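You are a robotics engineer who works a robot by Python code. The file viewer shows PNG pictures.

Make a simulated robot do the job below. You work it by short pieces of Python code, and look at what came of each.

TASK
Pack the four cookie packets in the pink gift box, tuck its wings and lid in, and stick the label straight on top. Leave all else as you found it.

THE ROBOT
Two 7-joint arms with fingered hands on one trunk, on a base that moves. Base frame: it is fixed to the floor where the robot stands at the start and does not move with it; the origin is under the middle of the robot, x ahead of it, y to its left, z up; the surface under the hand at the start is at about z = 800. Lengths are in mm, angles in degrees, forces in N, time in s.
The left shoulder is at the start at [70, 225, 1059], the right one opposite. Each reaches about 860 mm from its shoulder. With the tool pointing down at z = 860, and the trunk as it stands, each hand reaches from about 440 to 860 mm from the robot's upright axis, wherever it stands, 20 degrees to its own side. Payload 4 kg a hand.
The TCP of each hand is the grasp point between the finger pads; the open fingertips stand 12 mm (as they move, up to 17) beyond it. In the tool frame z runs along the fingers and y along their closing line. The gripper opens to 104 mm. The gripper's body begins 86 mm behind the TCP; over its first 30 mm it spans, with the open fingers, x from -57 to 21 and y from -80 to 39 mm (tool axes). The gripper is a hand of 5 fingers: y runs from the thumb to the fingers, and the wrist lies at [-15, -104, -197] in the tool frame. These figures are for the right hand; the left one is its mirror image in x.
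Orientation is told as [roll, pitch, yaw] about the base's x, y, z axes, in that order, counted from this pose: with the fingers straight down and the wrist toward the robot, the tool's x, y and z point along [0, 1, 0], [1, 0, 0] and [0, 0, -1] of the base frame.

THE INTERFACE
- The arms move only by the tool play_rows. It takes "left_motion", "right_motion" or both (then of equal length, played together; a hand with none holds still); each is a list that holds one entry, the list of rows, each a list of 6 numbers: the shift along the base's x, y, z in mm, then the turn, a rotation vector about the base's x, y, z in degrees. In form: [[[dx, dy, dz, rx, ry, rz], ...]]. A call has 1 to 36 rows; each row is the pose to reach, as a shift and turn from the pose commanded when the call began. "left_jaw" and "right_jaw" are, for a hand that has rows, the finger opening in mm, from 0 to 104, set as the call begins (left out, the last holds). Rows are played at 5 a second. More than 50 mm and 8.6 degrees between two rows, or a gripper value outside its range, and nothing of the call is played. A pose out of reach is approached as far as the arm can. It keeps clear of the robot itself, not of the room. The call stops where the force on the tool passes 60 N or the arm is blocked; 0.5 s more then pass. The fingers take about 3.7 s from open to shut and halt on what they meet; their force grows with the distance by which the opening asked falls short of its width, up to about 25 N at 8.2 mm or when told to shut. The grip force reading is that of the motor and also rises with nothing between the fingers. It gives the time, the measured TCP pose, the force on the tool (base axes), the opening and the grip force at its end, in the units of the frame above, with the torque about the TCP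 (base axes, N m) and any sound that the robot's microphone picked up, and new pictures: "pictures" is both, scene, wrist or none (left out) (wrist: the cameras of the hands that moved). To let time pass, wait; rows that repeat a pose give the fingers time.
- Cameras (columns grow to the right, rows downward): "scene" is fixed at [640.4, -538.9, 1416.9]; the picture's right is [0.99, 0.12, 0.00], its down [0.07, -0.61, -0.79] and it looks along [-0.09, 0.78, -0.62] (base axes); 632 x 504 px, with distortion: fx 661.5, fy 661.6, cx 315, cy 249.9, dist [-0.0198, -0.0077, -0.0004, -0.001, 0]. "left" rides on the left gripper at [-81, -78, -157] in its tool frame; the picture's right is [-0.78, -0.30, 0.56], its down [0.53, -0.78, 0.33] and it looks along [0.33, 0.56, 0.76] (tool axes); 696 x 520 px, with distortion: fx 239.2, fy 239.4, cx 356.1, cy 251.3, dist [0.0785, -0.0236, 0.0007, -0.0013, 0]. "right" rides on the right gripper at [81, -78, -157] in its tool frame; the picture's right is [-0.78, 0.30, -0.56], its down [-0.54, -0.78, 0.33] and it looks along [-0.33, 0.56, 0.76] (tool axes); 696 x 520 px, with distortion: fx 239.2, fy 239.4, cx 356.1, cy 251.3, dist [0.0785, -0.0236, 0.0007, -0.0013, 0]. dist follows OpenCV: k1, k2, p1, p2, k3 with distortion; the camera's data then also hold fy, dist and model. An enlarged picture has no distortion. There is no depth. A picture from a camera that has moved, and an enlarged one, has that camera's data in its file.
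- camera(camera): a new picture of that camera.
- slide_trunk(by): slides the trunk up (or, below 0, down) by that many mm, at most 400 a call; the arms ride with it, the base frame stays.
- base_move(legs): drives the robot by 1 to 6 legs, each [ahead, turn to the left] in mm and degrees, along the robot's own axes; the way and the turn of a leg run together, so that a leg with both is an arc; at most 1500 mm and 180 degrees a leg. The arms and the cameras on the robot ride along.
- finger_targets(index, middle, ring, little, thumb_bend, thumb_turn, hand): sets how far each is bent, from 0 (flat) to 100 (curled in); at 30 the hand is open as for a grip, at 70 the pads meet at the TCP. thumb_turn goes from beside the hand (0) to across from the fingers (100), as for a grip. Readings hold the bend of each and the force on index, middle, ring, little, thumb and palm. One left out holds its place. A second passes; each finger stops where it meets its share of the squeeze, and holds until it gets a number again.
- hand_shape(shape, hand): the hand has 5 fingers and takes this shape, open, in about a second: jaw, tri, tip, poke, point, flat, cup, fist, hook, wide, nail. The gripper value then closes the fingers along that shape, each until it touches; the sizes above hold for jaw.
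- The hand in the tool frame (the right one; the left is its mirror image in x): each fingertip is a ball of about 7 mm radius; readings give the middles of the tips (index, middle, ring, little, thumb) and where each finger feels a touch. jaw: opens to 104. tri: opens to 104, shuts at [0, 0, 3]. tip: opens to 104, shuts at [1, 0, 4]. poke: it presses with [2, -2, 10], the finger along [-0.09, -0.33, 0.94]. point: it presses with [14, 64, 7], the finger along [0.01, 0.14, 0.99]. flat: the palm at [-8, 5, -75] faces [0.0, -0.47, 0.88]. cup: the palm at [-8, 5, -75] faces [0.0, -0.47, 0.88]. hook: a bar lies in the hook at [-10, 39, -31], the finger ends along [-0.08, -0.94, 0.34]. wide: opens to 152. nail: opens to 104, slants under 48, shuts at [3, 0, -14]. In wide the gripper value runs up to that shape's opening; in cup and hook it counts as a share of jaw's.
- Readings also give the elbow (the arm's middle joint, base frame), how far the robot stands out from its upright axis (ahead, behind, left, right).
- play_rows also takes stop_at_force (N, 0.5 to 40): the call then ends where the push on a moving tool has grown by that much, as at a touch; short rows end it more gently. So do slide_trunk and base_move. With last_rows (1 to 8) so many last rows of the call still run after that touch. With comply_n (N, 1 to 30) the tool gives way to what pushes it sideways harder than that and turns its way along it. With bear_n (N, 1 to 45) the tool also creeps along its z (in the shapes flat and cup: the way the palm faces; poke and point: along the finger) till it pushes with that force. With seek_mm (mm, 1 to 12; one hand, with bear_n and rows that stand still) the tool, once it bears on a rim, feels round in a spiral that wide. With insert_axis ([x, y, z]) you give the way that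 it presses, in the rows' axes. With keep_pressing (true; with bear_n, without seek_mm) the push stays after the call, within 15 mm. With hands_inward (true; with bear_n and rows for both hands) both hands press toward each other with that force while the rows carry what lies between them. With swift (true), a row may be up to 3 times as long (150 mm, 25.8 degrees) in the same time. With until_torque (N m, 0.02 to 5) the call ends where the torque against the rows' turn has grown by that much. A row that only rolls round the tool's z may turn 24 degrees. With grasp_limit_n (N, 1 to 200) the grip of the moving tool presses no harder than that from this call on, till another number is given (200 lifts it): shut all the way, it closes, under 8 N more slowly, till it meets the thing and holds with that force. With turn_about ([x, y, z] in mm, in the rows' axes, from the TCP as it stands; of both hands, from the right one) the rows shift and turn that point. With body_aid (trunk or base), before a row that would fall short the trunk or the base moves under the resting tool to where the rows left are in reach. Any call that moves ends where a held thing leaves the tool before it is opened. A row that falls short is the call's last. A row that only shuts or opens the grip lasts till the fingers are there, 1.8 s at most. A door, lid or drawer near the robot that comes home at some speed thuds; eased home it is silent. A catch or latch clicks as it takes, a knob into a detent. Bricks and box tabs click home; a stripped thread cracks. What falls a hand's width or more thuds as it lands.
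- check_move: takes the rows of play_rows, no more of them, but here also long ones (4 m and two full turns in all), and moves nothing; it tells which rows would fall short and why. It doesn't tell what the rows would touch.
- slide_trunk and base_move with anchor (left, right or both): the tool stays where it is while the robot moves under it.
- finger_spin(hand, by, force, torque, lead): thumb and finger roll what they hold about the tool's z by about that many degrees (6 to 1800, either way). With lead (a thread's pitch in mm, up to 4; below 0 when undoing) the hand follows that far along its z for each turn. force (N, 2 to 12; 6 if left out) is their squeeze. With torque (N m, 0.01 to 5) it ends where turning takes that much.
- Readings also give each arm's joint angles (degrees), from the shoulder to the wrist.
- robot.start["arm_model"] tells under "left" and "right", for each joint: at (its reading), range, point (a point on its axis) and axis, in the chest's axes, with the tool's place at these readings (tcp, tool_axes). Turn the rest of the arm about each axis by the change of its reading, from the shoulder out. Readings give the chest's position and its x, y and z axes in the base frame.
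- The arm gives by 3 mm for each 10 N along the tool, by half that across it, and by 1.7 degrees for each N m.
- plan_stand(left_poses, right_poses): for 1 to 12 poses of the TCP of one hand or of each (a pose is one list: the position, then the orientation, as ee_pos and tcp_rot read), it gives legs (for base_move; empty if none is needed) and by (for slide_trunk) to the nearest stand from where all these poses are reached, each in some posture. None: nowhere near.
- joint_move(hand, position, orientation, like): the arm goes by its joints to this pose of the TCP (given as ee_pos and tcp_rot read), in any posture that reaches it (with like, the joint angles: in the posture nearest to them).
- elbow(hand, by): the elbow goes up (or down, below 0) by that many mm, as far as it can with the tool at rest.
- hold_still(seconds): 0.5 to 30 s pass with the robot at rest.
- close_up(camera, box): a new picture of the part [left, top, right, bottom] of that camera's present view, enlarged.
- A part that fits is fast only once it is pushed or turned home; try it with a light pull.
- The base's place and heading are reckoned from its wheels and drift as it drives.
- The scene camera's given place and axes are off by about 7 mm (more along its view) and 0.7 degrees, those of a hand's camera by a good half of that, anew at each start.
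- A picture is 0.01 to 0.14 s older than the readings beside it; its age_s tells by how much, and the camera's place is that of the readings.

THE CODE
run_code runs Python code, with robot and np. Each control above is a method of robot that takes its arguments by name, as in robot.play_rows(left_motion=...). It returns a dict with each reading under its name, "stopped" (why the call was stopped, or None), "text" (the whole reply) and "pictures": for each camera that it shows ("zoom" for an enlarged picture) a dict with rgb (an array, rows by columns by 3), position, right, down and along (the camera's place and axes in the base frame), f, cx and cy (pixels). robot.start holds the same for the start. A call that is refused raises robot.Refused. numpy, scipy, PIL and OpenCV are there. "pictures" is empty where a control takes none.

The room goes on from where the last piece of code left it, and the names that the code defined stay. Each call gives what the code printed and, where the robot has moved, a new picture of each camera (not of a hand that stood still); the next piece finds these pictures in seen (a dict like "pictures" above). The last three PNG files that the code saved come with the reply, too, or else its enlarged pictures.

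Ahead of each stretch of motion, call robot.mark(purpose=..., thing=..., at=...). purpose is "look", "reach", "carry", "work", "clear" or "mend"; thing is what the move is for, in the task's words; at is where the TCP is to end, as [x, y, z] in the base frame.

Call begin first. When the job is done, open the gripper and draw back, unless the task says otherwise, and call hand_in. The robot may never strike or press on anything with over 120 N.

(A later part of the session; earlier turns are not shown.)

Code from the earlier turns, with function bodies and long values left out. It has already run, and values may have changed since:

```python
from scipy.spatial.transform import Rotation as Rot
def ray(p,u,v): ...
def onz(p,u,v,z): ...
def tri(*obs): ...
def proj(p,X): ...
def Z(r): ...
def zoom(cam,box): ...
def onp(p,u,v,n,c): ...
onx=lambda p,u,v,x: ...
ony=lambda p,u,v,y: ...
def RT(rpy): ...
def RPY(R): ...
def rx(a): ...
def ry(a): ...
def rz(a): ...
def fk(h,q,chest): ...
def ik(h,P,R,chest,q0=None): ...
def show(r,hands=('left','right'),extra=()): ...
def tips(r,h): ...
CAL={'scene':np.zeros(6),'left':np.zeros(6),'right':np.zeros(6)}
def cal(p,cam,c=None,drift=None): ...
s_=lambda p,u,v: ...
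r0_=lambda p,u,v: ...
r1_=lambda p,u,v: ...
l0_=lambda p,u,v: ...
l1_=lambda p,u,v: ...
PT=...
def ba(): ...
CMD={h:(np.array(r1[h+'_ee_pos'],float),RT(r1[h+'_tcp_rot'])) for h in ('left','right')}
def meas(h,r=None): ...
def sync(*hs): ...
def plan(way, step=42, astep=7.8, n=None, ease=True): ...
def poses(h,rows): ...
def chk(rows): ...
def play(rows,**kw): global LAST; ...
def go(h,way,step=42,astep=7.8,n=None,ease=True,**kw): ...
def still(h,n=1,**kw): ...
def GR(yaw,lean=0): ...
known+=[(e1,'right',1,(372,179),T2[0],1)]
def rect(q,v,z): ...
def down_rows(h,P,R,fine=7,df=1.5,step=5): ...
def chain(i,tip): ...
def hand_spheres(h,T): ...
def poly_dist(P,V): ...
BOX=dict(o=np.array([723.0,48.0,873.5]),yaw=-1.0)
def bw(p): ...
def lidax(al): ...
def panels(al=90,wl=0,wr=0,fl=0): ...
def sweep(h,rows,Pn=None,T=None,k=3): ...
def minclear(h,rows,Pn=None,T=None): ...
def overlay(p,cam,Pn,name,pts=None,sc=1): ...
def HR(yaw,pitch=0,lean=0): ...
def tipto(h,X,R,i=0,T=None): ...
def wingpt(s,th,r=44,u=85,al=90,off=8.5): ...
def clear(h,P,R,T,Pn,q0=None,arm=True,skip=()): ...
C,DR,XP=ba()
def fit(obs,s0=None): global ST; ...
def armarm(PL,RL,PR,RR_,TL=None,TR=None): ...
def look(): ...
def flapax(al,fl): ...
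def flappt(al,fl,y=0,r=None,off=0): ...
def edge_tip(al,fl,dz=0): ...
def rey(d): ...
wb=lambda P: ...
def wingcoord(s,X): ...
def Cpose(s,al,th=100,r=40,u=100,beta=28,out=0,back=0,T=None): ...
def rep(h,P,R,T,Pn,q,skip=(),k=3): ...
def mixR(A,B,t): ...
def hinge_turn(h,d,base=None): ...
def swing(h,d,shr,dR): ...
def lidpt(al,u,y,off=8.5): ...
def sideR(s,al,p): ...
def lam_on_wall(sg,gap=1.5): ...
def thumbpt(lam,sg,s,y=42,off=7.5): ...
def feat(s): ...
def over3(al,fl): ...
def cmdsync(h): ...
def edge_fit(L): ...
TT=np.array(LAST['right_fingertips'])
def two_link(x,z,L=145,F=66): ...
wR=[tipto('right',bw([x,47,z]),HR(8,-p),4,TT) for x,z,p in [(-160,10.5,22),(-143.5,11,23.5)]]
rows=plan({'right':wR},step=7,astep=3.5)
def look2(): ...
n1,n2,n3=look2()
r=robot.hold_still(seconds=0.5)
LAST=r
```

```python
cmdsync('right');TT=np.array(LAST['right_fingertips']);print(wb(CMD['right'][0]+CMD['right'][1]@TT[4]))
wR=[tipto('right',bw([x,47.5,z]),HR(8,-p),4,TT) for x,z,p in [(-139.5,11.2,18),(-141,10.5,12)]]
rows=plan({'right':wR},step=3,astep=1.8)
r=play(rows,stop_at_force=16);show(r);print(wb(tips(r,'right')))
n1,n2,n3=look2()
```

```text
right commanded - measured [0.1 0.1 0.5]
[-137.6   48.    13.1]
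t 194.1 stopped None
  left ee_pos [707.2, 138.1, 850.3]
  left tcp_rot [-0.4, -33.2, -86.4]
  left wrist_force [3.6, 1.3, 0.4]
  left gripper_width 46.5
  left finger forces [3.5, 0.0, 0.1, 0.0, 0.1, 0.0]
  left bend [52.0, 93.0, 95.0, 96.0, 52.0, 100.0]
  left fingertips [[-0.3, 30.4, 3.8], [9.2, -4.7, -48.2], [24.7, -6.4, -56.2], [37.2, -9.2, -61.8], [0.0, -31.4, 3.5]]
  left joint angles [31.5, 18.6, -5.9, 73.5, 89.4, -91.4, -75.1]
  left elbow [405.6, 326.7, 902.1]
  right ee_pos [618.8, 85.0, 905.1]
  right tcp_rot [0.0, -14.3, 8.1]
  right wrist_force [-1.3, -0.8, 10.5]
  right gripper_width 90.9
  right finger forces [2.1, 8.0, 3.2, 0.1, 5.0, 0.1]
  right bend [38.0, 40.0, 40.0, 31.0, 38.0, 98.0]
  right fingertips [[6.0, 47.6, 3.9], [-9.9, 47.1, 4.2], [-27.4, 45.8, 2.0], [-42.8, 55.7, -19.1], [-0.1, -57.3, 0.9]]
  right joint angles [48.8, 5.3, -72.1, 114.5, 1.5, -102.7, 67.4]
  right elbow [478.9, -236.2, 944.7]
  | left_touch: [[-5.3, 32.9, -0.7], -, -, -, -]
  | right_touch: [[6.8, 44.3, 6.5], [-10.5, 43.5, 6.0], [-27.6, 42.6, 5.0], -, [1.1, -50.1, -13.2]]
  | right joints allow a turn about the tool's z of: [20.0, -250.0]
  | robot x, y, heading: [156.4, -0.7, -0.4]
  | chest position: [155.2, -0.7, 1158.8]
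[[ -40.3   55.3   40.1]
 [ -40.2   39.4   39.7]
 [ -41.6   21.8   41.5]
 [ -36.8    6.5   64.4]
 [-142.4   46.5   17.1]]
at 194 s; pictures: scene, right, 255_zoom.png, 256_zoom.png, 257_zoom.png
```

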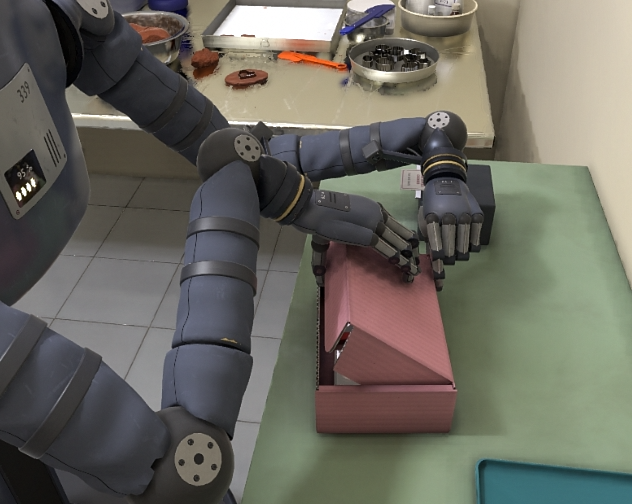

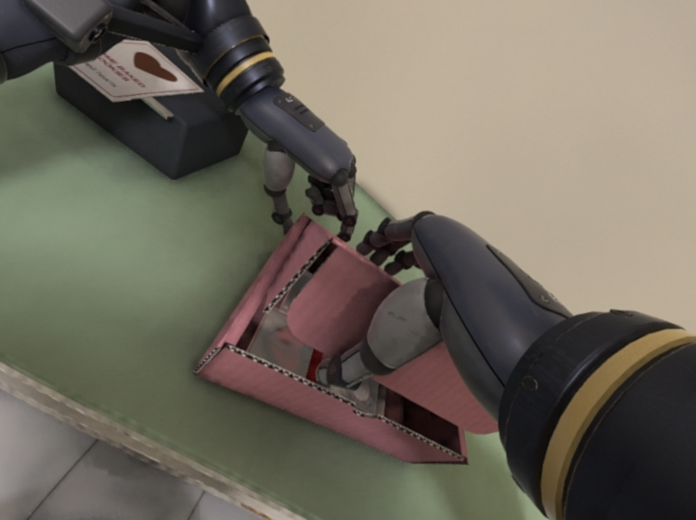

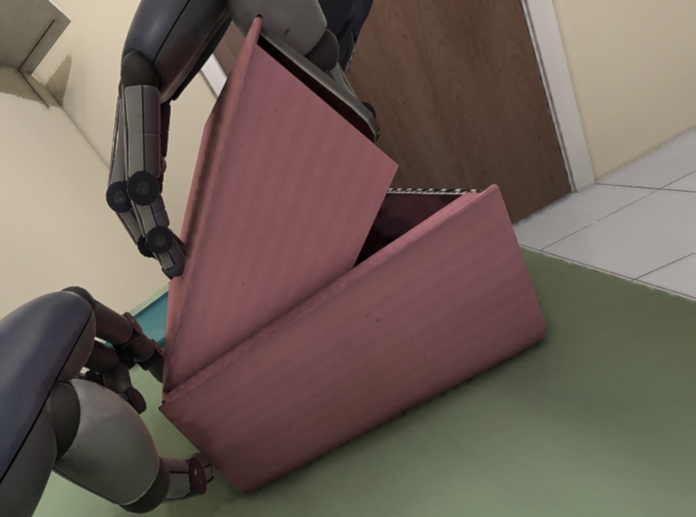

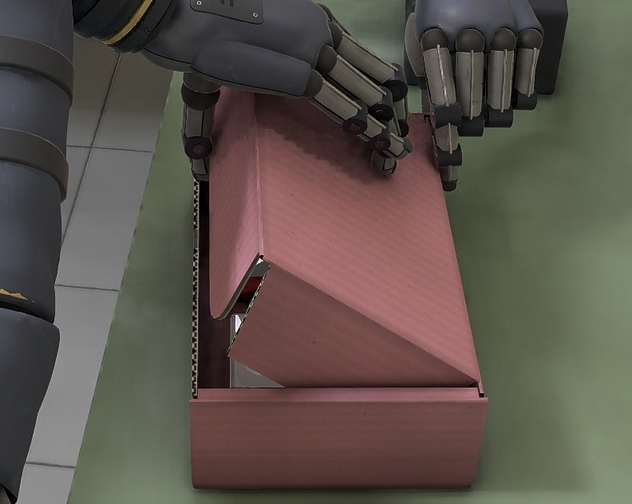

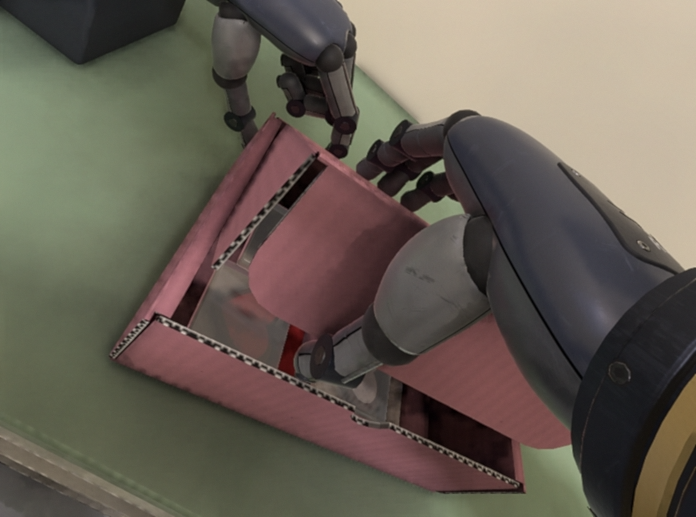

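```python
wR=[tipto('right',bw([x,47.5,z]),HR(8,-p),4,TT) for x,z,p in [(-142.5,7,12),(-145,3.5,12.5)]]
rows=plan({'right':wR},step=1.8,astep=1.8)
r=play(rows,stop_at_force=9);show(r);print(wb(tips(r,'right')))
n1,n2,n3=look2()
```

```text
t 195.7 stopped None
  left ee_pos [707.1, 138.1, 850.2]
  left tcp_rot [-0.5, -33.2, -86.4]
  left wrist_force [3.2, 1.2, -1.7]
  left gripper_width 47.2
  left finger forces [2.6, 0.0, 0.0, 0.1, 0.1, 0.1]
  left bend [52.0, 93.0, 95.0, 96.0, 52.0, 100.0]
  left fingertips [[-0.3, 30.4, 3.8], [9.2, -4.7, -48.2], [24.7, -6.4, -56.2], [37.2, -9.2, -61.8], [0.0, -31.4, 3.5]]
  left joint angles [31.5, 18.6, -5.9, 73.6, 89.4, -91.5, -75.1]
  left elbow [403.8, 329.2, 902.6]
  right ee_pos [615.6, 83.8, 893.3]
  right tcp_rot [0.2, -13.4, 8.1]
  right wrist_force [-0.8, -0.8, 5.9]
  right gripper_width 89.1
  right finger forces [0.2, 5.5, 0.1, 0.0, 3.5, 0.0]
  right bend [40.0, 41.0, 41.0, 31.0, 38.0, 98.0]
  right fingertips [[5.8, 47.3, 3.5], [-9.8, 44.4, 4.0], [-27.3, 44.0, 2.1], [-42.8, 55.7, -19.1], [-0.1, -57.3, 0.9]]
  right joint angles [47.8, 5.5, -72.4, 114.4, 1.5, -102.4, 67.7]
  right elbow [471.0, -235.4, 942.4]
  | left_touch: [[-5.7, 33.4, -0.3], -, -, -, -]
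  | right_touch: [-, [-8.2, 45.0, 11.2], -, -, [0.4, -53.5, 5.0]]
  | right joints allow a turn about the tool's z of: [20.0, -250.0]
  | robot x, y, heading: [156.3, -0.7, -0.4]
  | chest position: [155.7, -0.6, 1158.7]
[[ -43.8   54.3   27.9]
 [ -46.1   38.6   26.7]
 [ -46.5   21.1   28.4]
 [ -39.6    5.7   51.6]
 [-146.    45.6    6.1]]
at 196 s; pictures: scene, right, 260_zoom.png, 261_zoom.png, 262_zoom.png
```

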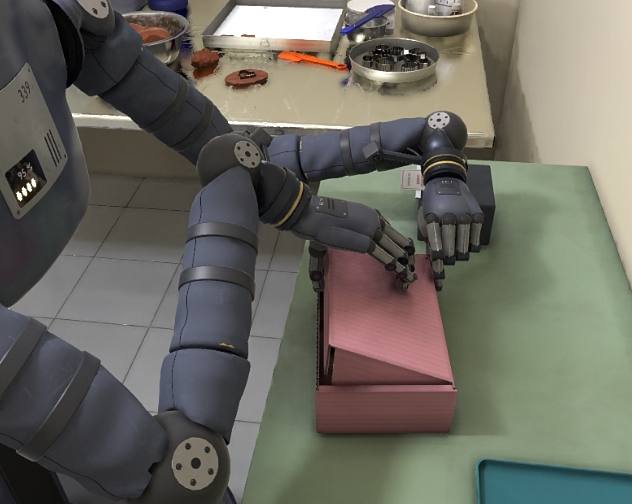

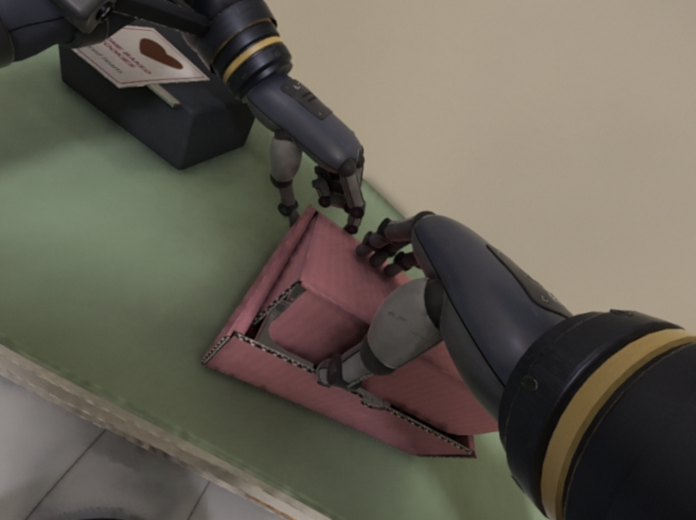

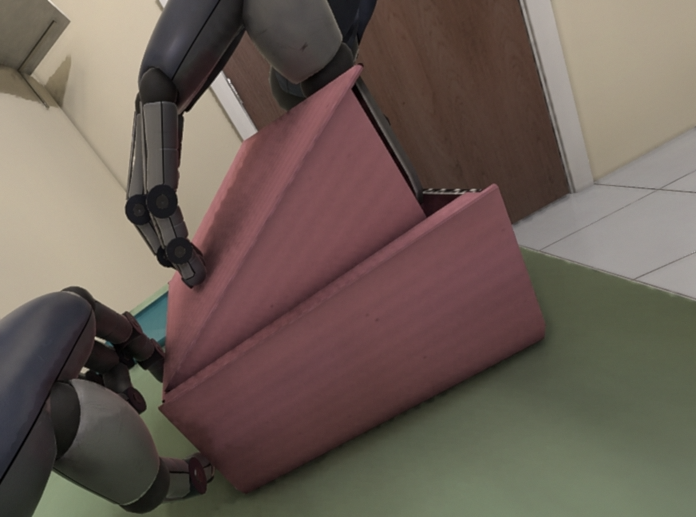

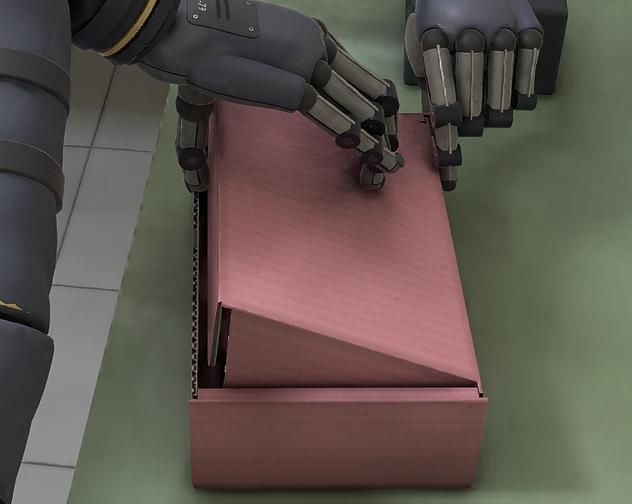

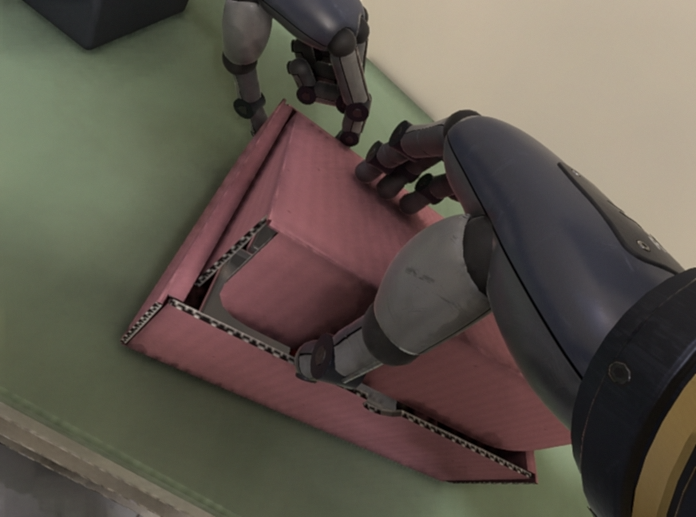

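```python
r=robot.finger_targets(hand='right',thumb_bend=20);LAST=r;show(r,['right']);print(wb(tips(r,'right')))
n1,n2,n3=look2()
```

```text
t 197.0 stopped None
  right ee_pos [614.8, 83.9, 892.5]
  right tcp_rot [0.1, -12.8, 8.0]
  right wrist_force [0.7, 0.1, 4.5]
  right gripper_width 98.4
  right finger forces [0.5, 2.5, 0.4, 0.0, 0.1, 0.0]
  right bend [40.0, 40.0, 41.0, 32.0, 36.0, 98.0]
  right fingertips [[5.8, 47.3, 3.5], [-9.8, 45.9, 2.6], [-27.3, 44.0, 2.1], [-42.8, 55.7, -19.1], [-1.4, -66.2, -1.4]]
  right joint angles [47.7, 5.4, -72.2, 114.2, 1.9, -102.4, 67.6]
  right elbow [474.6, -236.4, 938.8]
  | left_touch: [[-6.3, 33.2, -0.3], -, -, -, -]
  | right_touch: [[6.6, 43.0, 8.7], [-9.2, 44.7, 10.3], [-27.8, 39.7, 6.8], -, -]
  | robot x, y, heading: [156.4, -0.7, -0.4]
  | chest position: [155.2, 0.6, 1158.6]
[[ -44.5   54.4   26.6]
 [ -45.7   38.7   27.1]
 [ -47.2   21.2   27.2]
 [ -40.1    5.8   50.4]
 [-156.1   44.4    6.2]]
at 197 s; pictures: scene, right, 265_zoom.png, 266_zoom.png, 267_zoom.png
```

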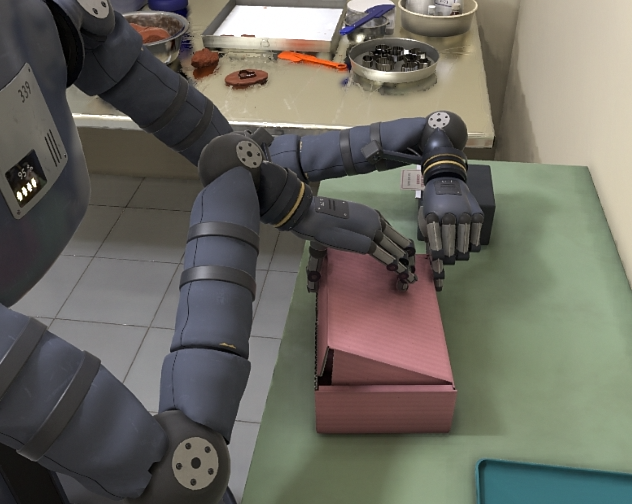

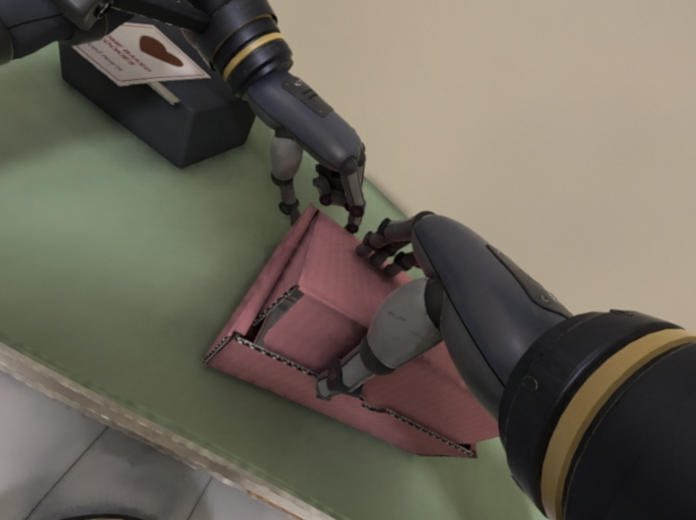

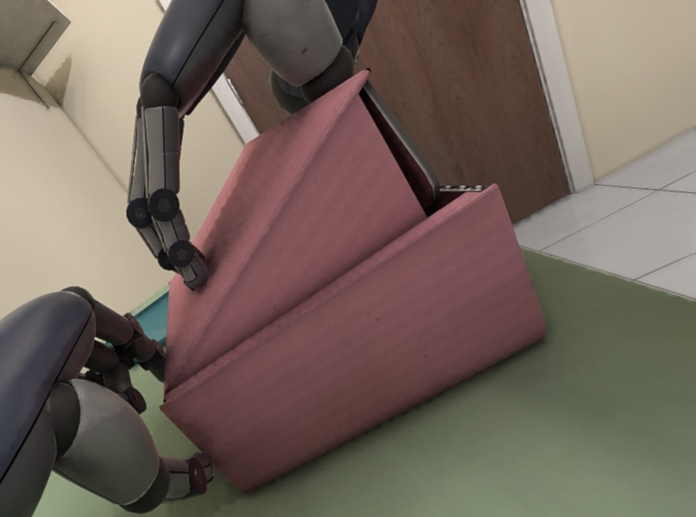

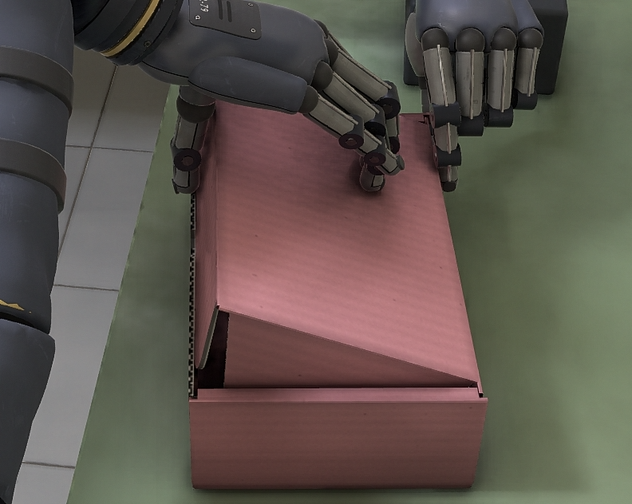

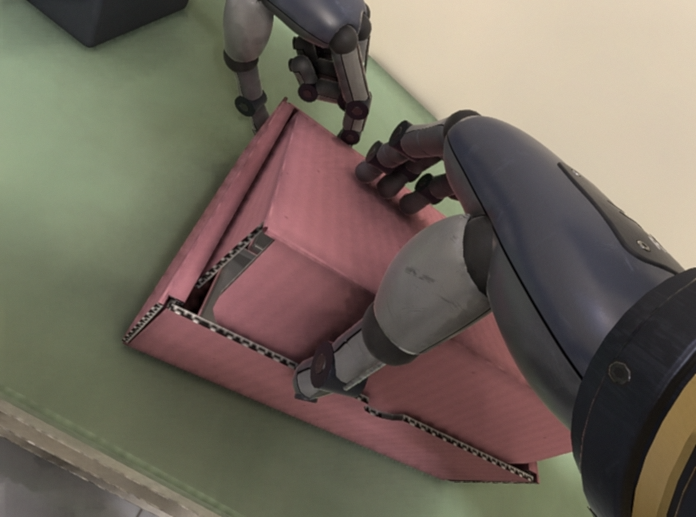

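```python
ex=rz(BOX['yaw'])[:,0]
pts=[(-2,-2),(-4.5,-5),(-6.5,-8.5),(-8,-12),(-9,-15.5),(-9.5,-18.5),(-10,-21),(-10,-22.5)]
r=play({'right':np.array([np.r_[dx*ex+[0,0,dz],0,0,0] for dx,dz in pts])},stop_at_force=12);show(r);print(wb(tips(r,'right')))
n1,n2,n3=look2()
```

```text
t 198.8 stopped None
  left ee_pos [707.4, 137.2, 852.1]
  left tcp_rot [-0.4, -33.2, -86.4]
  left wrist_force [1.5, 0.4, -0.8]
  left gripper_width 45.9
  left finger forces [0.1, 0.0, 0.0, 0.0, 0.0, 0.1]
  left bend [52.0, 93.0, 95.0, 96.0, 52.0, 100.0]
  left fingertips [[-0.3, 30.4, 3.8], [9.2, -4.7, -48.2], [24.7, -6.4, -56.2], [37.2, -9.2, -61.8], [0.0, -31.4, 3.5]]
  left joint angles [31.5, 18.6, -5.9, 73.6, 89.5, -91.6, -75.2]
  left elbow [406.1, 329.3, 901.2]
  right ee_pos [604.4, 83.3, 871.5]
  right tcp_rot [0.1, -13.2, 8.1]
  right wrist_force [1.0, -0.3, 5.5]
  right gripper_width 107.1
  right finger forces [0.8, 3.4, 1.6, 0.1, 0.0, 0.0]
  right bend [39.0, 37.0, 41.0, 32.0, 9.0, 98.0]
  right fingertips [[7.1, 46.6, 3.5], [-10.5, 50.3, 3.0], [-27.3, 44.0, 2.1], [-42.8, 55.7, -19.1], [-2.5, -74.3, -5.1]]
  right joint angles [45.3, 6.5, -74.7, 114.5, -1.2, -100.8, 69.2]
  right elbow [460.0, -240.9, 930.3]
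  | right_touch: [[6.9, 46.7, 9.5], [-9.7, 50.8, 10.4], [-31.6, 46.4, 9.6], -, -]
  | right joints allow a turn about the tool's z of: [20.0, -260.0]
  | robot x, y, heading: [156.3, -0.7, -0.4]
  | chest position: [154.7, 0.3, 1158.7]
[[ -55.7   56.3    5.7]
 [ -51.7   38.8    7. ]
 [ -57.6   21.8    6.5]
 [ -50.7    6.5   29.7]
 [-175.1   43.5  -13.5]]
at 199 s; pictures: scene, right, 270_zoom.png, 271_zoom.png, 272_zoom.png
```

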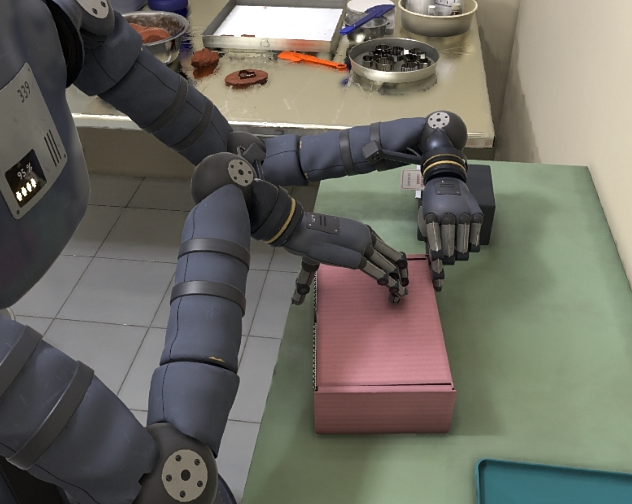

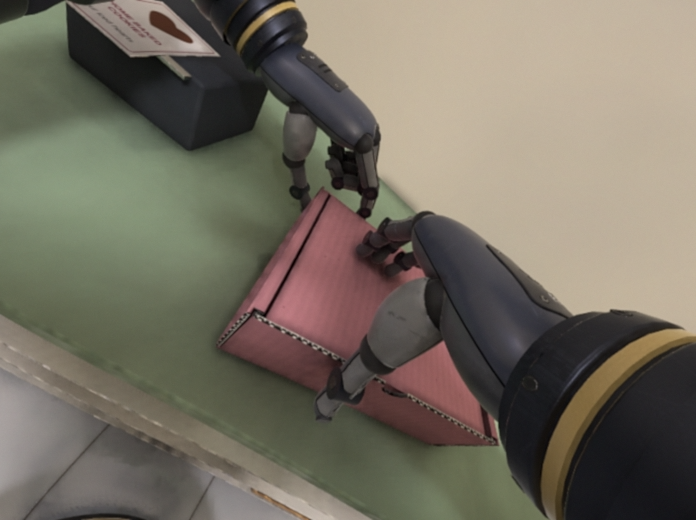

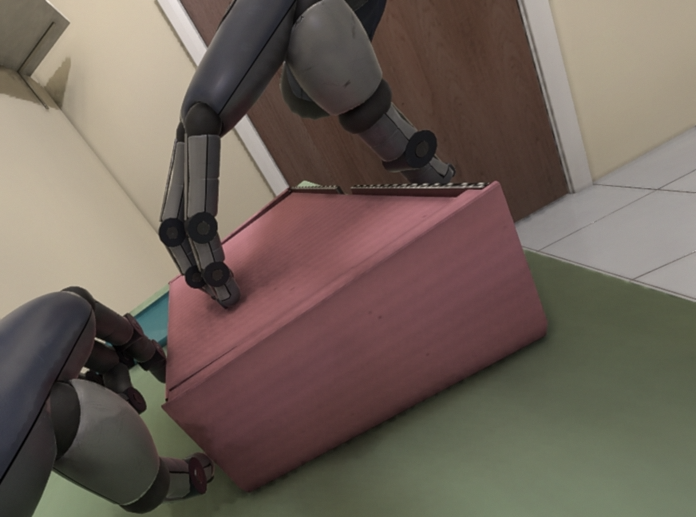

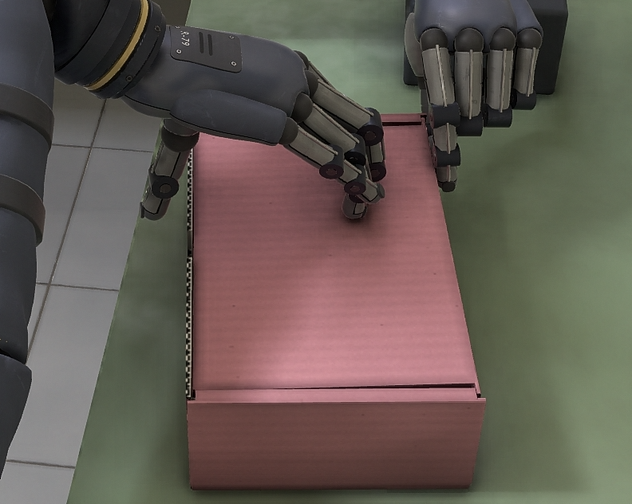

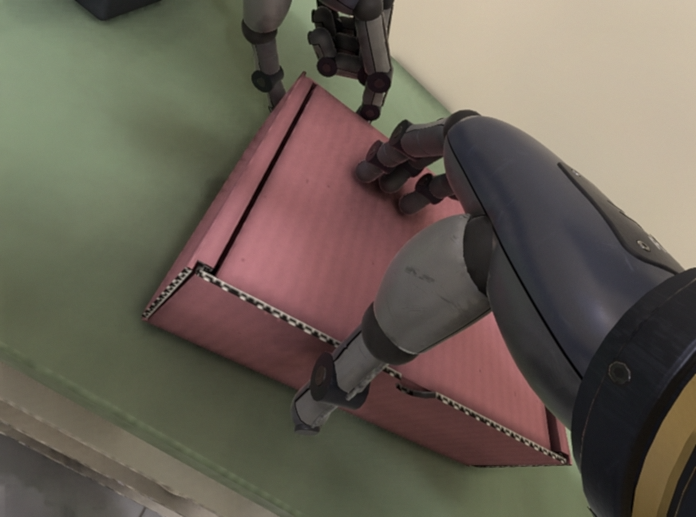

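```python
fit([(n2,'scene',{'FRt':(187,402),'FRb':(191,489),'BRt':(486,399),'BRb':(470,487),'RLc':(191,389)}),(n1,'left',{'FLt':(499,182),'FLb':(549,335),'BLb':(244,494),'BLt':(161,405)}),(n3,'right',{'FLt':(186,268),'FLb':(141,319),'BLt':(303,70)})],[709,47,6.6,-1,90,90,90])
cmdsync('left');cmdsync('right');ch=np.array(LAST['chest position']);PC=panels(0,90,90,90)
LN=(XP['Lnr']+XP['Lnl'])/2;LF=(XP['Lr']+XP['Ll'])/2;ld=(LF-LN)/np.linalg.norm(LF-LN);lyaw=np.degrees(np.arctan2(ld[1],ld[0]));print(LN,LF,lyaw)
RLp=HR(lyaw,-75);TP=np.array(LAST['left_fingertips']);TP[0]=[0,16,4];TP[4]=[0,-16,3]
Gp=LN+11*ld;PG=Gp-RLp@[0,0,3.5]
q=np.array([0,15,0,100,-30,29,25.])
qg=rep('left',PG,RLp,TP,PC,q);qpre=rep('left',PG-45*ld+[0,0,6],RLp,TP,PC,qg)
RLq=HR(BOX['yaw'],-75);PQ=bw([-105,0,29])
qq=rep('left',PQ,RLq,TP,PC,np.array([0,0,-40,100,70,50,-60.]))
print(robot.plan_stand(left_poses=[list(PG)+[0,-75,lyaw],list(PQ)+[0,-75,BOX['yaw']]])['text'])
wL=[(CMD['left'][0]+[5,4,45],CMD['left'][1]),([695,185,935],HR(-70,-38))]
wR=[(CMD['right'][0]+[0,-4,40],HR(12,-13)),([632,-25,945],HR(65,-5))]
rows=plan({'left':wL,'right':wR},step=35);chk(rows);print(min(armarm(*a_,*b) for a_,b in zip(poses('left',rows),poses('right',rows))))
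q0=ik('left',*wL[-1],ch,LAST['left_joint angles'])[0]
for t in np.linspace(0,1,8):
    qi=q0*(1-t)+qpre*t;P,R,_=fk('left',qi,ch);o,_=clear('left',P,R,LAST['left_fingertips'],PC,qi);print(P,RPY(R),[(a_,float(b[0]),b[1]) for a_,b in sorted(o.items(),key=lambda x:x[1][0])[:2]])
```

```text
x,y,yaw,lid,wl,wr,flap [708.7  46.4   6.7  -1.6  90.   90.   90. ] max res 3.0
left commanded - measured [ 0.2  0.4 -1.9]
right commanded - measured [ 0.2 -0.3 -4.7]
[656.5 347.6 873.7] [745.9 345.1 875.5] -1.5444290141933852
left [664.1 347.3 874.8] [-17.3  10.6  16.7 104.  -17.6  26.4  35.3] err 0.0 el [147. 292. 844.] [('disp', 11.2, 'indexD'), ('table', 14.3, 'wrist'), ('front', 116.5, 'camera')]
left [619.1 348.6 880. ] [-25.1   9.5  19.4 110.  -16.6  28.2  36. ] err 0.0 el [104. 286. 857.] [('table', 37.2, 'wrist'), ('disp', 51.6, 'indexD'), ('front', 144.9, 'camera')]
left [604.4  34.1 902. ] [-13.6   4.3 -43.8 109.7  60.6  50.  -80.3] err 0.0 el [161. 236. 835.] [('lid', -1.2, 'thumbM'), ('flap', -0.3, 'thumbM'), ('front', 0.1, 'thumbM')]
legs: []
by: 0.0
12 rows: every row is in reach
left fingertips at the last pose, as now bent (base frame): [[704.0, 160.0, 950.0], [692.0, 219.0, 970.0], [705.0, 231.0, 975.0], [714.0, 240.0, 978.0], [687.0, 206.0, 913.0]]
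right fingertips at the last pose, as now bent (base frame): [[646.0, 21.0, 945.0], [663.0, 16.0, 946.0], [676.0, 3.0, 947.0], [694.0, 6.0, 969.0], [602.0, -93.0, 944.0]]
(42.3, 'indexM', 'middleM')
[695. 185. 935.] [  0. -38. -70.] [('back', 51.0, 'thumbD'), ('Lo', 51.7, 'thumbD')]
[733.2 216.6 885.4] [ -9.2 -34.1 -40.6] [('disp', 26.0, 'thumbM'), ('table', 56.2, 'thumbD')]
[754.2 266.9 846.3] [-12.1 -32.8 -16.8] [('disp', -12.0, 'thumbP'), ('table', 17.7, 'thumbD')]
[754.7 323.6 825.7] [-12.4 -36.4   2. ] [('disp', -14.0, 'thumbP'), ('table', -4.4, 'thumbD')]
[736.6 371.2 826.5] [-12.6 -44.7  15.4] [('disp', -9.6, 'thumbM'), ('table', -6.7, 'thumbD')]
[705.1 395.4 844.3] [-13.5 -55.9  22.1] [('disp', -8.0, 'thumbD'), ('table', 7.7, 'thumbD')]
[665.4 387.6 867.1] [-12.3 -67.2  19.3] [('disp', 12.8, 'indexD'), ('table', 25.2, 'wrist')]
[619.1 348.6 880. ] [  0.  -75.   -1.5] [('table', 37.2, 'wrist'), ('disp', 54.8, 'indexD')]
at 199 s; pictures: scene
```

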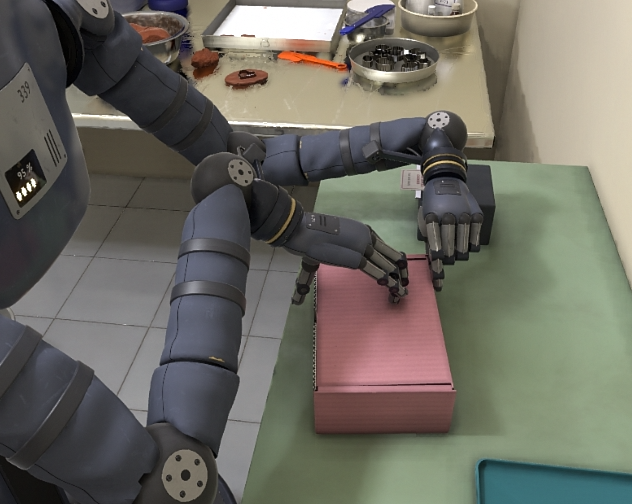

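```python
PRE=PG-50*ld+[0,0,8]
for yw in (-8,0,8,14):
    wL=[(CMD['left'][0]+[5,4,45],CMD['left'][1]),([680,200,935],HR(-62,-36)),([610,325,915],HR(yw,-40)),(PRE,RLp)]
    rows=plan({'left':wL},step=40);print(yw);chk(rows)
minclear('left',rows,PC)
```

```text
-8
21 rows: every row is in reach
left fingertips at the last pose, as now bent (base frame): [[626.0, 348.0, 910.0], [567.0, 359.0, 890.0], [559.0, 375.0, 889.0], [553.0, 387.0, 889.0], [609.0, 349.0, 851.0]]
0
23 rows: every row is in reach
left fingertips at the last pose, as now bent (base frame): [[626.0, 348.0, 910.0], [567.0, 359.0, 890.0], [559.0, 375.0, 889.0], [553.0, 387.0, 889.0], [609.0, 349.0, 851.0]]
8
24 rows: every row is in reach
left fingertips at the last pose, as now bent (base frame): [[626.0, 348.0, 910.0], [567.0, 359.0, 890.0], [559.0, 375.0, 889.0], [553.0, 387.0, 889.0], [609.0, 349.0, 851.0]]
14
26 rows: every row is in reach
left fingertips at the last pose, as now bent (base frame): [[626.0, 348.0, 910.0], [567.0, 359.0, 890.0], [559.0, 375.0, 889.0], [553.0, 387.0, 889.0], [609.0, 349.0, 851.0]]
[('back', (4.9, 'thumbD', [711.0, 138.0, 871.0])), ('Lo', (4.9, 'thumbD', [711.0, 138.0, 871.0])), ('Li', (7.1, 'thumbD', [711.0, 138.0, 871.0])), ('lid', (7.2, 'indexD', [711.0, 138.0, 871.0]))]
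at 199 s; pictures: scene
```

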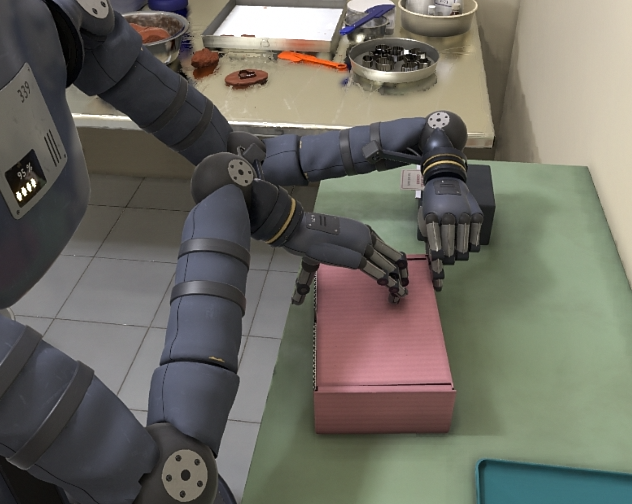

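```python
wL=[(CMD['left'][0]+[6,4,48],CMD['left'][1]),([680,200,937],HR(-62,-36)),([600,330,905],HR(-2,-45))]
wR=[(CMD['right'][0]+[0,-4,40],HR(12,-13)),([625,10,940],HR(50,-8)),([650,-50,935],HR(82,-4))]
rows=plan({'left':wL,'right':wR},step=40);chk(rows);d=min(armarm(*a_,*b) for a_,b in zip(poses('left',rows),poses('right',rows)));print(d)
m=minclear('left',rows,PC);m2=minclear('right',{'right':rows['right'][1:]},PC)
if d[0]>20 and m>3 and m2>3:
    robot.mark(purpose='reach',thing='label',at=PG.round().tolist())
    r=play(rows,left_jaw=26,grasp_limit_n=8);show(r)
    qj=np.array(r['left_joint angles']);ch=np.array(r['chest position']);qpre=ik('left',PRE,RLp,ch,np.r_[qj[:4],-10,28,25])[0];print(qpre)
    for t in np.linspace(0,1,6):
        qi=qj*(1-t)+qpre*t;P,R,_=fk('left',qi,ch);o,_=clear('left',P,R,LAST['left_fingertips'],PC,qi);print(P,RPY(R),[(a_,float(b[0]),b[1]) for a_,b in sorted(o.items(),key=lambda x:x[1][0])[:2]])
    n2=zoom('scene',[280,230,490,445])
```

```text
17 rows: every row is in reach
left fingertips at the last pose, as now bent (base frame): [[624.0, 329.0, 923.0], [563.0, 340.0, 936.0], [556.0, 357.0, 939.0], [551.0, 369.0, 942.0], [580.0, 331.0, 881.0]]
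right fingertips at the last pose, as now bent (base frame): [[650.0, -2.0, 934.0], [668.0, -2.0, 935.0], [684.0, -10.0, 936.0], [700.0, -2.0, 958.0], [642.0, -124.0, 936.0]]
(43.2, 'indexM', 'middleM')
[('back', (5.4, 'thumbD', [711.0, 139.0, 873.0])), ('Lo', (5.4, 'thumbD', [711.0, 139.0, 873.0])), ('Li', (7.6, 'thumbD', [711.0, 139.0, 873.0])), ('lid', (9.6, 'indexD', [711.0, 139.0, 873.0]))]
[('front', (26.2, 'thumbD', [605.0, 78.0, 909.0])), ('lid', (27.6, 'thumbD', [605.0, 78.0, 909.0])), ('flap', (27.6, 'thumbD', [605.0, 78.0, 909.0])), ('wingR', (53.9, 'thumbD', [630.0, -5.0, 940.0]))]
t 202.6 stopped None
  left ee_pos [600.7, 329.5, 904.2]
  left tcp_rot [-0.3, -45.0, -2.0]
  left wrist_force [0.5, 0.4, 0.9]
  left gripper_width 24.4
  left finger forces [0.0, 0.0, 0.0, 0.1, 0.0, 0.0]
  left bend [59.0, 93.0, 95.0, 96.0, 60.0, 100.0]
  left fingertips [[1.1, 19.6, 3.9], [8.8, -2.9, -47.0], [24.5, -7.0, -54.7], [36.2, -8.2, -62.4], [0.0, -20.5, 3.2]]
  left joint angles [-23.3, 6.3, 27.5, 135.6, 47.0, -38.3, -26.2]
  left elbow [113.8, 271.4, 851.6]
  right ee_pos [650.0, -50.2, 935.5]
  right tcp_rot [0.0, -3.6, 81.8]
  right wrist_force [-0.2, 0.6, 0.0]
  right gripper_width 94.3
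  right finger forces [0.1, 0.1, 0.0, 0.0, 0.0, 0.1]
  right bend [40.0, 39.0, 42.0, 32.0, 38.0, 99.0]
  right fingertips [[7.1, 46.6, 3.5], [-10.3, 47.5, 2.5], [-27.3, 44.0, 2.1], [-42.8, 55.7, -19.1], [-1.9, -63.2, 0.2]]
  right joint angles [58.3, 34.5, -53.3, 103.4, 84.5, -74.4, -24.9]
  right elbow [469.4, -398.5, 1021.9]
  | left joints allow a turn about the tool's z of: [250.0, -10.0]
  | right joints allow a turn about the tool's z of: [200.0, -160.0]
  | robot x, y, heading: [156.4, -0.7, -0.4]
  | chest position: [155.2, 0.4, 1158.9]
[-26.9  11.7  18.  110.8 -10.1  27.7  30.7]
[599.  330.8 905. ] [ -0.3 -44.9  -2. ] [('disp', 71.5, 'indexD'), ('table', 79.5, 'thumbD')]
[612.4 370.5 896.4] [ -3.2 -49.5   9.9] [('disp', 57.4, 'indexD'), ('table', 70.0, 'thumbD')]
[619.4 395.2 894.4] [ -5.4 -55.9  17.1] [('disp', 53.0, 'indexD'), ('table', 66.9, 'thumbD')]
[622.4 400.4 895.3] [ -6.7 -63.4  18.8] [('disp', 53.7, 'indexD'), ('table', 66.8, 'thumbD')]
[621.5 384.3 893.2] [ -5.7 -70.3  13.3] [('disp', 55.3, 'indexD'), ('table', 57.7, 'wrist')]
[614.1 348.7 881.9] [  0.  -75.   -1.5] [('table', 42.0, 'wrist'), ('disp', 57.4, 'indexD')]
at 203 s; pictures: scene, right, left, 286_zoom.png
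```

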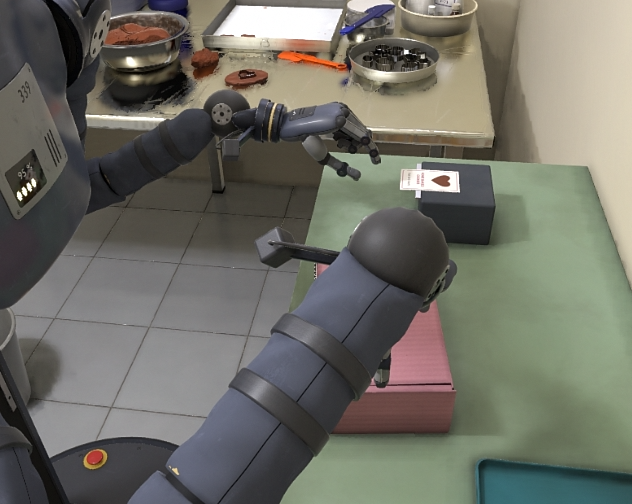

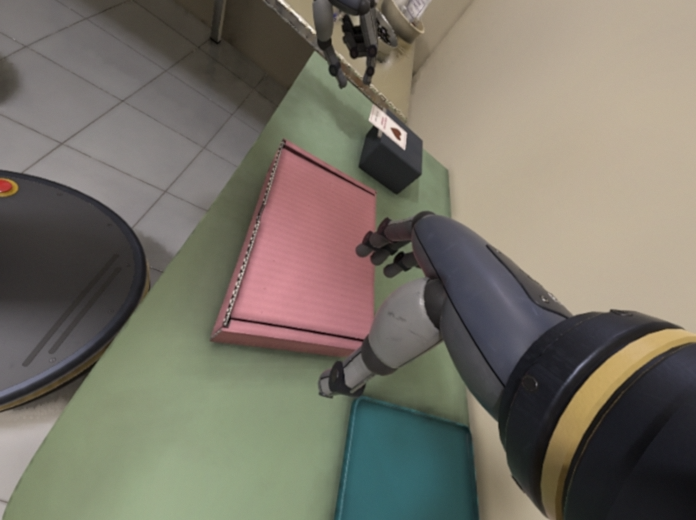

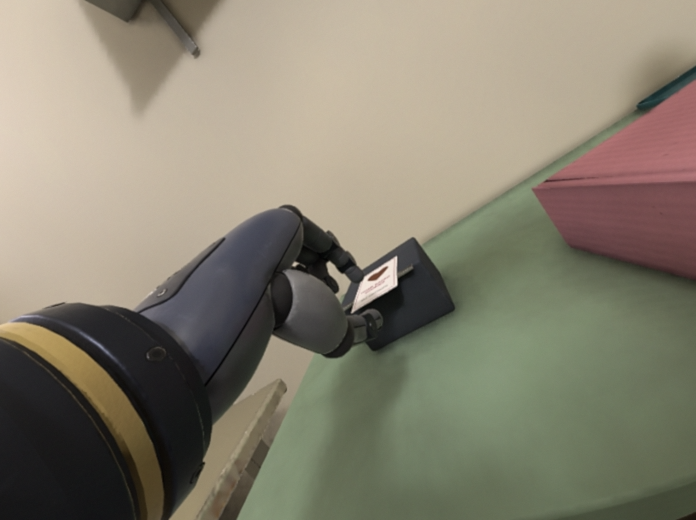

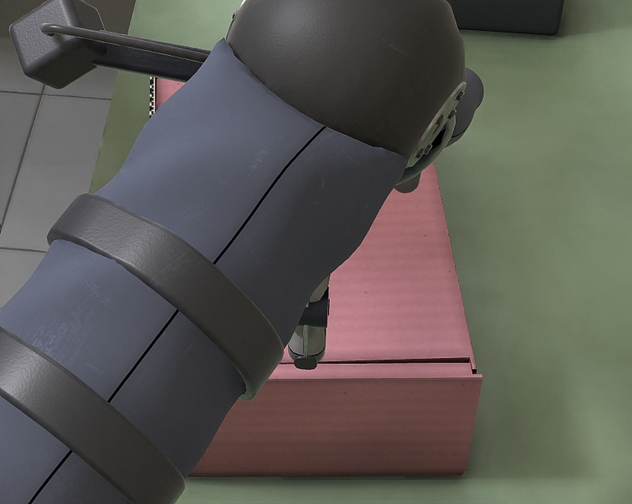

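```python
p1=zoom('right',[195,125,405,375]);p2=zoom('left',[320,225,470,355])
best=None
for j3 in (20,10,0,-10,-20,-30):
    qs_=ik('left',PRE,RLp,ch,np.r_[-25,30-j3,j3,111,10-j3*1.3,28,j3*1.5])[0]
    Ps=np.array([fk('left',qj*(1-t)+qs_*t,ch)[0] for t in np.linspace(0,1,9)]);L=np.linalg.norm(np.diff(Ps,axis=0),axis=1).sum();print(qs_,L.round(),Ps[4],fk('left',qs_,ch)[2][3])
    if best is None or L<best[0]: best=(L,qs_)
```

```text
[-26.5  10.4  18.9 110.8 -13.6  28.   33.6] 137.0 [620.4 404.2 896.1] [ 97.8 291.4 861.1]
[-28.3  16.3  14.7 110.8   3.   27.4  19.5] 105.0 [624.3 386.8 891.8] [ 92.6 323.1 872.3]
[-29.8  22.6  10.4 110.8  19.8  28.8   5.4] 80.0 [627.8 369.5 891.6] [ 91.5 355.5 885.9]
[-30.9  30.1   5.2 110.8  36.7  32.6  -8.4] 65.0 [631.4 351.  895.8] [ 95.9 392.2 904.5]
[-31.2  39.6  -1.8 110.8  53.   39.7 -20.6] 77.0 [635.9 330.1 905.1] [110.  435.2 930.8]
[-29.5  50.3 -11.2 110.8  66.1  49.6 -28.8] 119.0 [641.7 305.7 918.8] [136.8 476.9 963.3]
at 203 s; pictures: 288_zoom.png, 289_zoom.png
```

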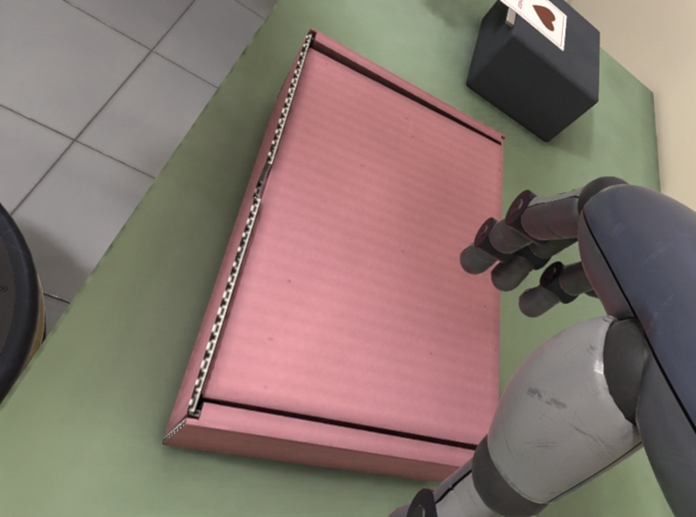

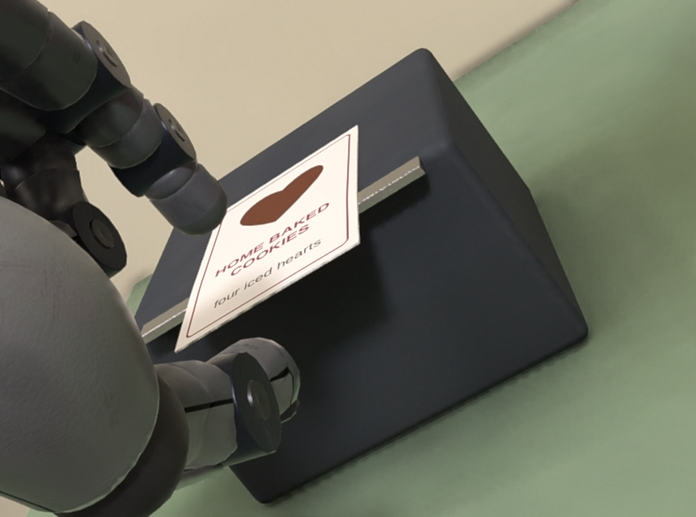

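```python
PT['Lnr']+=[l1_(p2,360,243)];PT['Lnl']+=[l1_(p2,174,351)];PT['Lr']+=[l1_(p2,357,124)]
known+=[(p2,'left',1,(195,203),tips(LAST,'left')[0],1)]
C,DR,XP=ba();CAL.update(C);print({k:XP[k] for k in ['Lr','Ll','Lnr','Lnl','bar']})
r=robot.joint_move(hand='left',position=PRE.round(1).tolist(),orientation=[0,-75,round(lyaw,1)],like=best[1].round(1).tolist());LAST=r;show(r,['left']);print(tips(r,'left')[[0,4]])
p3=zoom('left',[300,215,470,375]);p4=zoom('scene',[335,135,475,235])
```

```text
rms 0.8759657051582798 4.754574053872194
{'Lr': array([745.8, 314.6, 875.8]), 'Ll': array([746.2, 375.1, 876. ]), 'Lnr': array([656. , 316.7, 874.2]), 'Lnl': array([657. , 376.4, 874.8]), 'bar': array([680.4, 296.9, 873.7])}
Traceback (most recent call last):
  File "code95", line 5, in <module>
    r=robot.joint_move(hand='left',position=PRE.round(1).tolist(),orientation=[0,-75,round(lyaw,1)],like=best[1].round(1).tolist());LAST=r;show(r,['left']);print(tips(r,'left')[[0,4]])
Refused: it found no way there; nothing moved
at 203 s; pictures: scene
```

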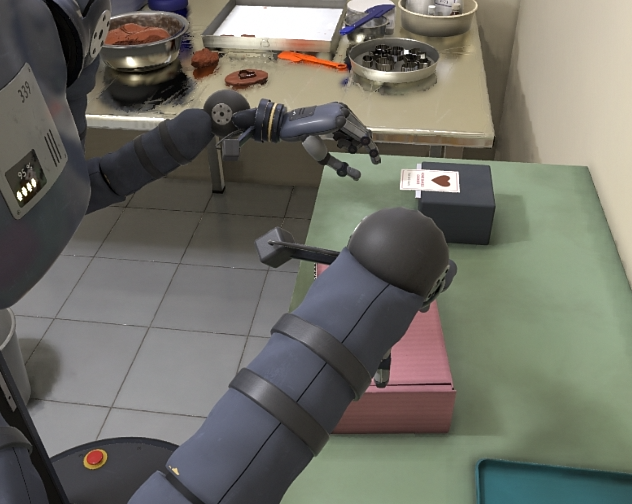

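```python
sync()
LN=(XP['Lnr']+XP['Lnl'])/2;LF=(XP['Lr']+XP['Ll'])/2;ld=(LF-LN)/np.linalg.norm(LF-LN);lyaw=np.degrees(np.arctan2(ld[1],ld[0]));print(LN,LF,lyaw)
RLp=HR(lyaw,-75);Gp=LN+11*ld;PG=Gp-RLp@[0,0,3.5];PRE=PG-40*ld+[0,0,5]
def torows(h,W):
    P0,Rr=CMD[h];return {h:np.array([np.r_[np.array(P)-P0,np.degrees(Rot.from_matrix(R@Rr.T).as_rotvec())] for P,R in W])}
chk(torows('left',[(PRE,RLp),(PG,RLp),(PG+[-70,0,25],RLp),([600,190,930],HR(3,-75)),(PQ+[0,0,25],RLq),(PQ,RLq)]))
chk(torows('left',[(PRE,RLp),(PG,RLp),(PG+[-70,0,25],RLp),([600,260,940],HR(3,-55)),([600,140,940],HR(5,-55)),(PQ+[0,0,25],HR(6.7,-70)),(PQ,RLq)]))
```

```text
[656.5 346.6 874.5] [746.  344.8 875.9] -1.1093561434910453
6 rows: every row is in reach
left fingertips at the last pose, as now bent (base frame): [[613.0, 36.0, 921.0], [557.0, 38.0, 912.0], [546.0, 53.0, 910.0], [538.0, 63.0, 911.0], [601.0, 34.0, 882.0]]
7 rows: every row is in reach
left fingertips at the last pose, as now bent (base frame): [[613.0, 36.0, 921.0], [557.0, 38.0, 912.0], [546.0, 53.0, 910.0], [538.0, 63.0, 911.0], [601.0, 34.0, 882.0]]
at 203 s; pictures: scene
```

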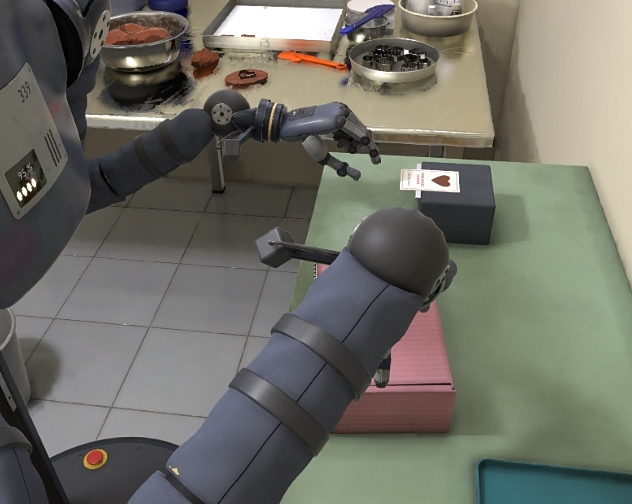

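```python
r=go('left',[(PRE,RLp)],step=20,astep=5);show(r,['left']);print(tips(r,'left')[[0,4]])
p3=zoom('left',[300,215,470,375]);p4=zoom('scene',[335,135,475,235])
```

```text
t 204.3 stopped None
  left ee_pos [622.7, 348.6, 881.1]
  left tcp_rot [0.0, -75.0, -0.8]
  left wrist_force [0.1, -1.1, -0.1]
  left gripper_width 24.4
  left finger forces [0.0, 0.0, 0.0, 0.0, 0.1, 0.1]
  left bend [59.0, 93.0, 95.0, 96.0, 60.0, 100.0]
  left fingertips [[1.1, 19.6, 3.9], [8.8, -2.9, -47.0], [24.5, -7.0, -54.7], [36.2, -8.2, -62.4], [0.0, -20.5, 3.2]]
  left joint angles [-29.5, 38.6, -2.2, 110.2, 53.3, 38.7, -21.6]
  left elbow [117.6, 433.7, 921.2]
  | left joints allow a turn about the tool's z of: [100.0, -130.0]
  | robot x, y, heading: [156.3, -0.7, -0.4]
  | chest position: [155.4, 0.6, 1158.6]
[[631.6 349.6 899. ]
 [620.5 348.6 860.5]]
at 204 s; pictures: scene, left, 296_zoom.png, 297_zoom.png
```

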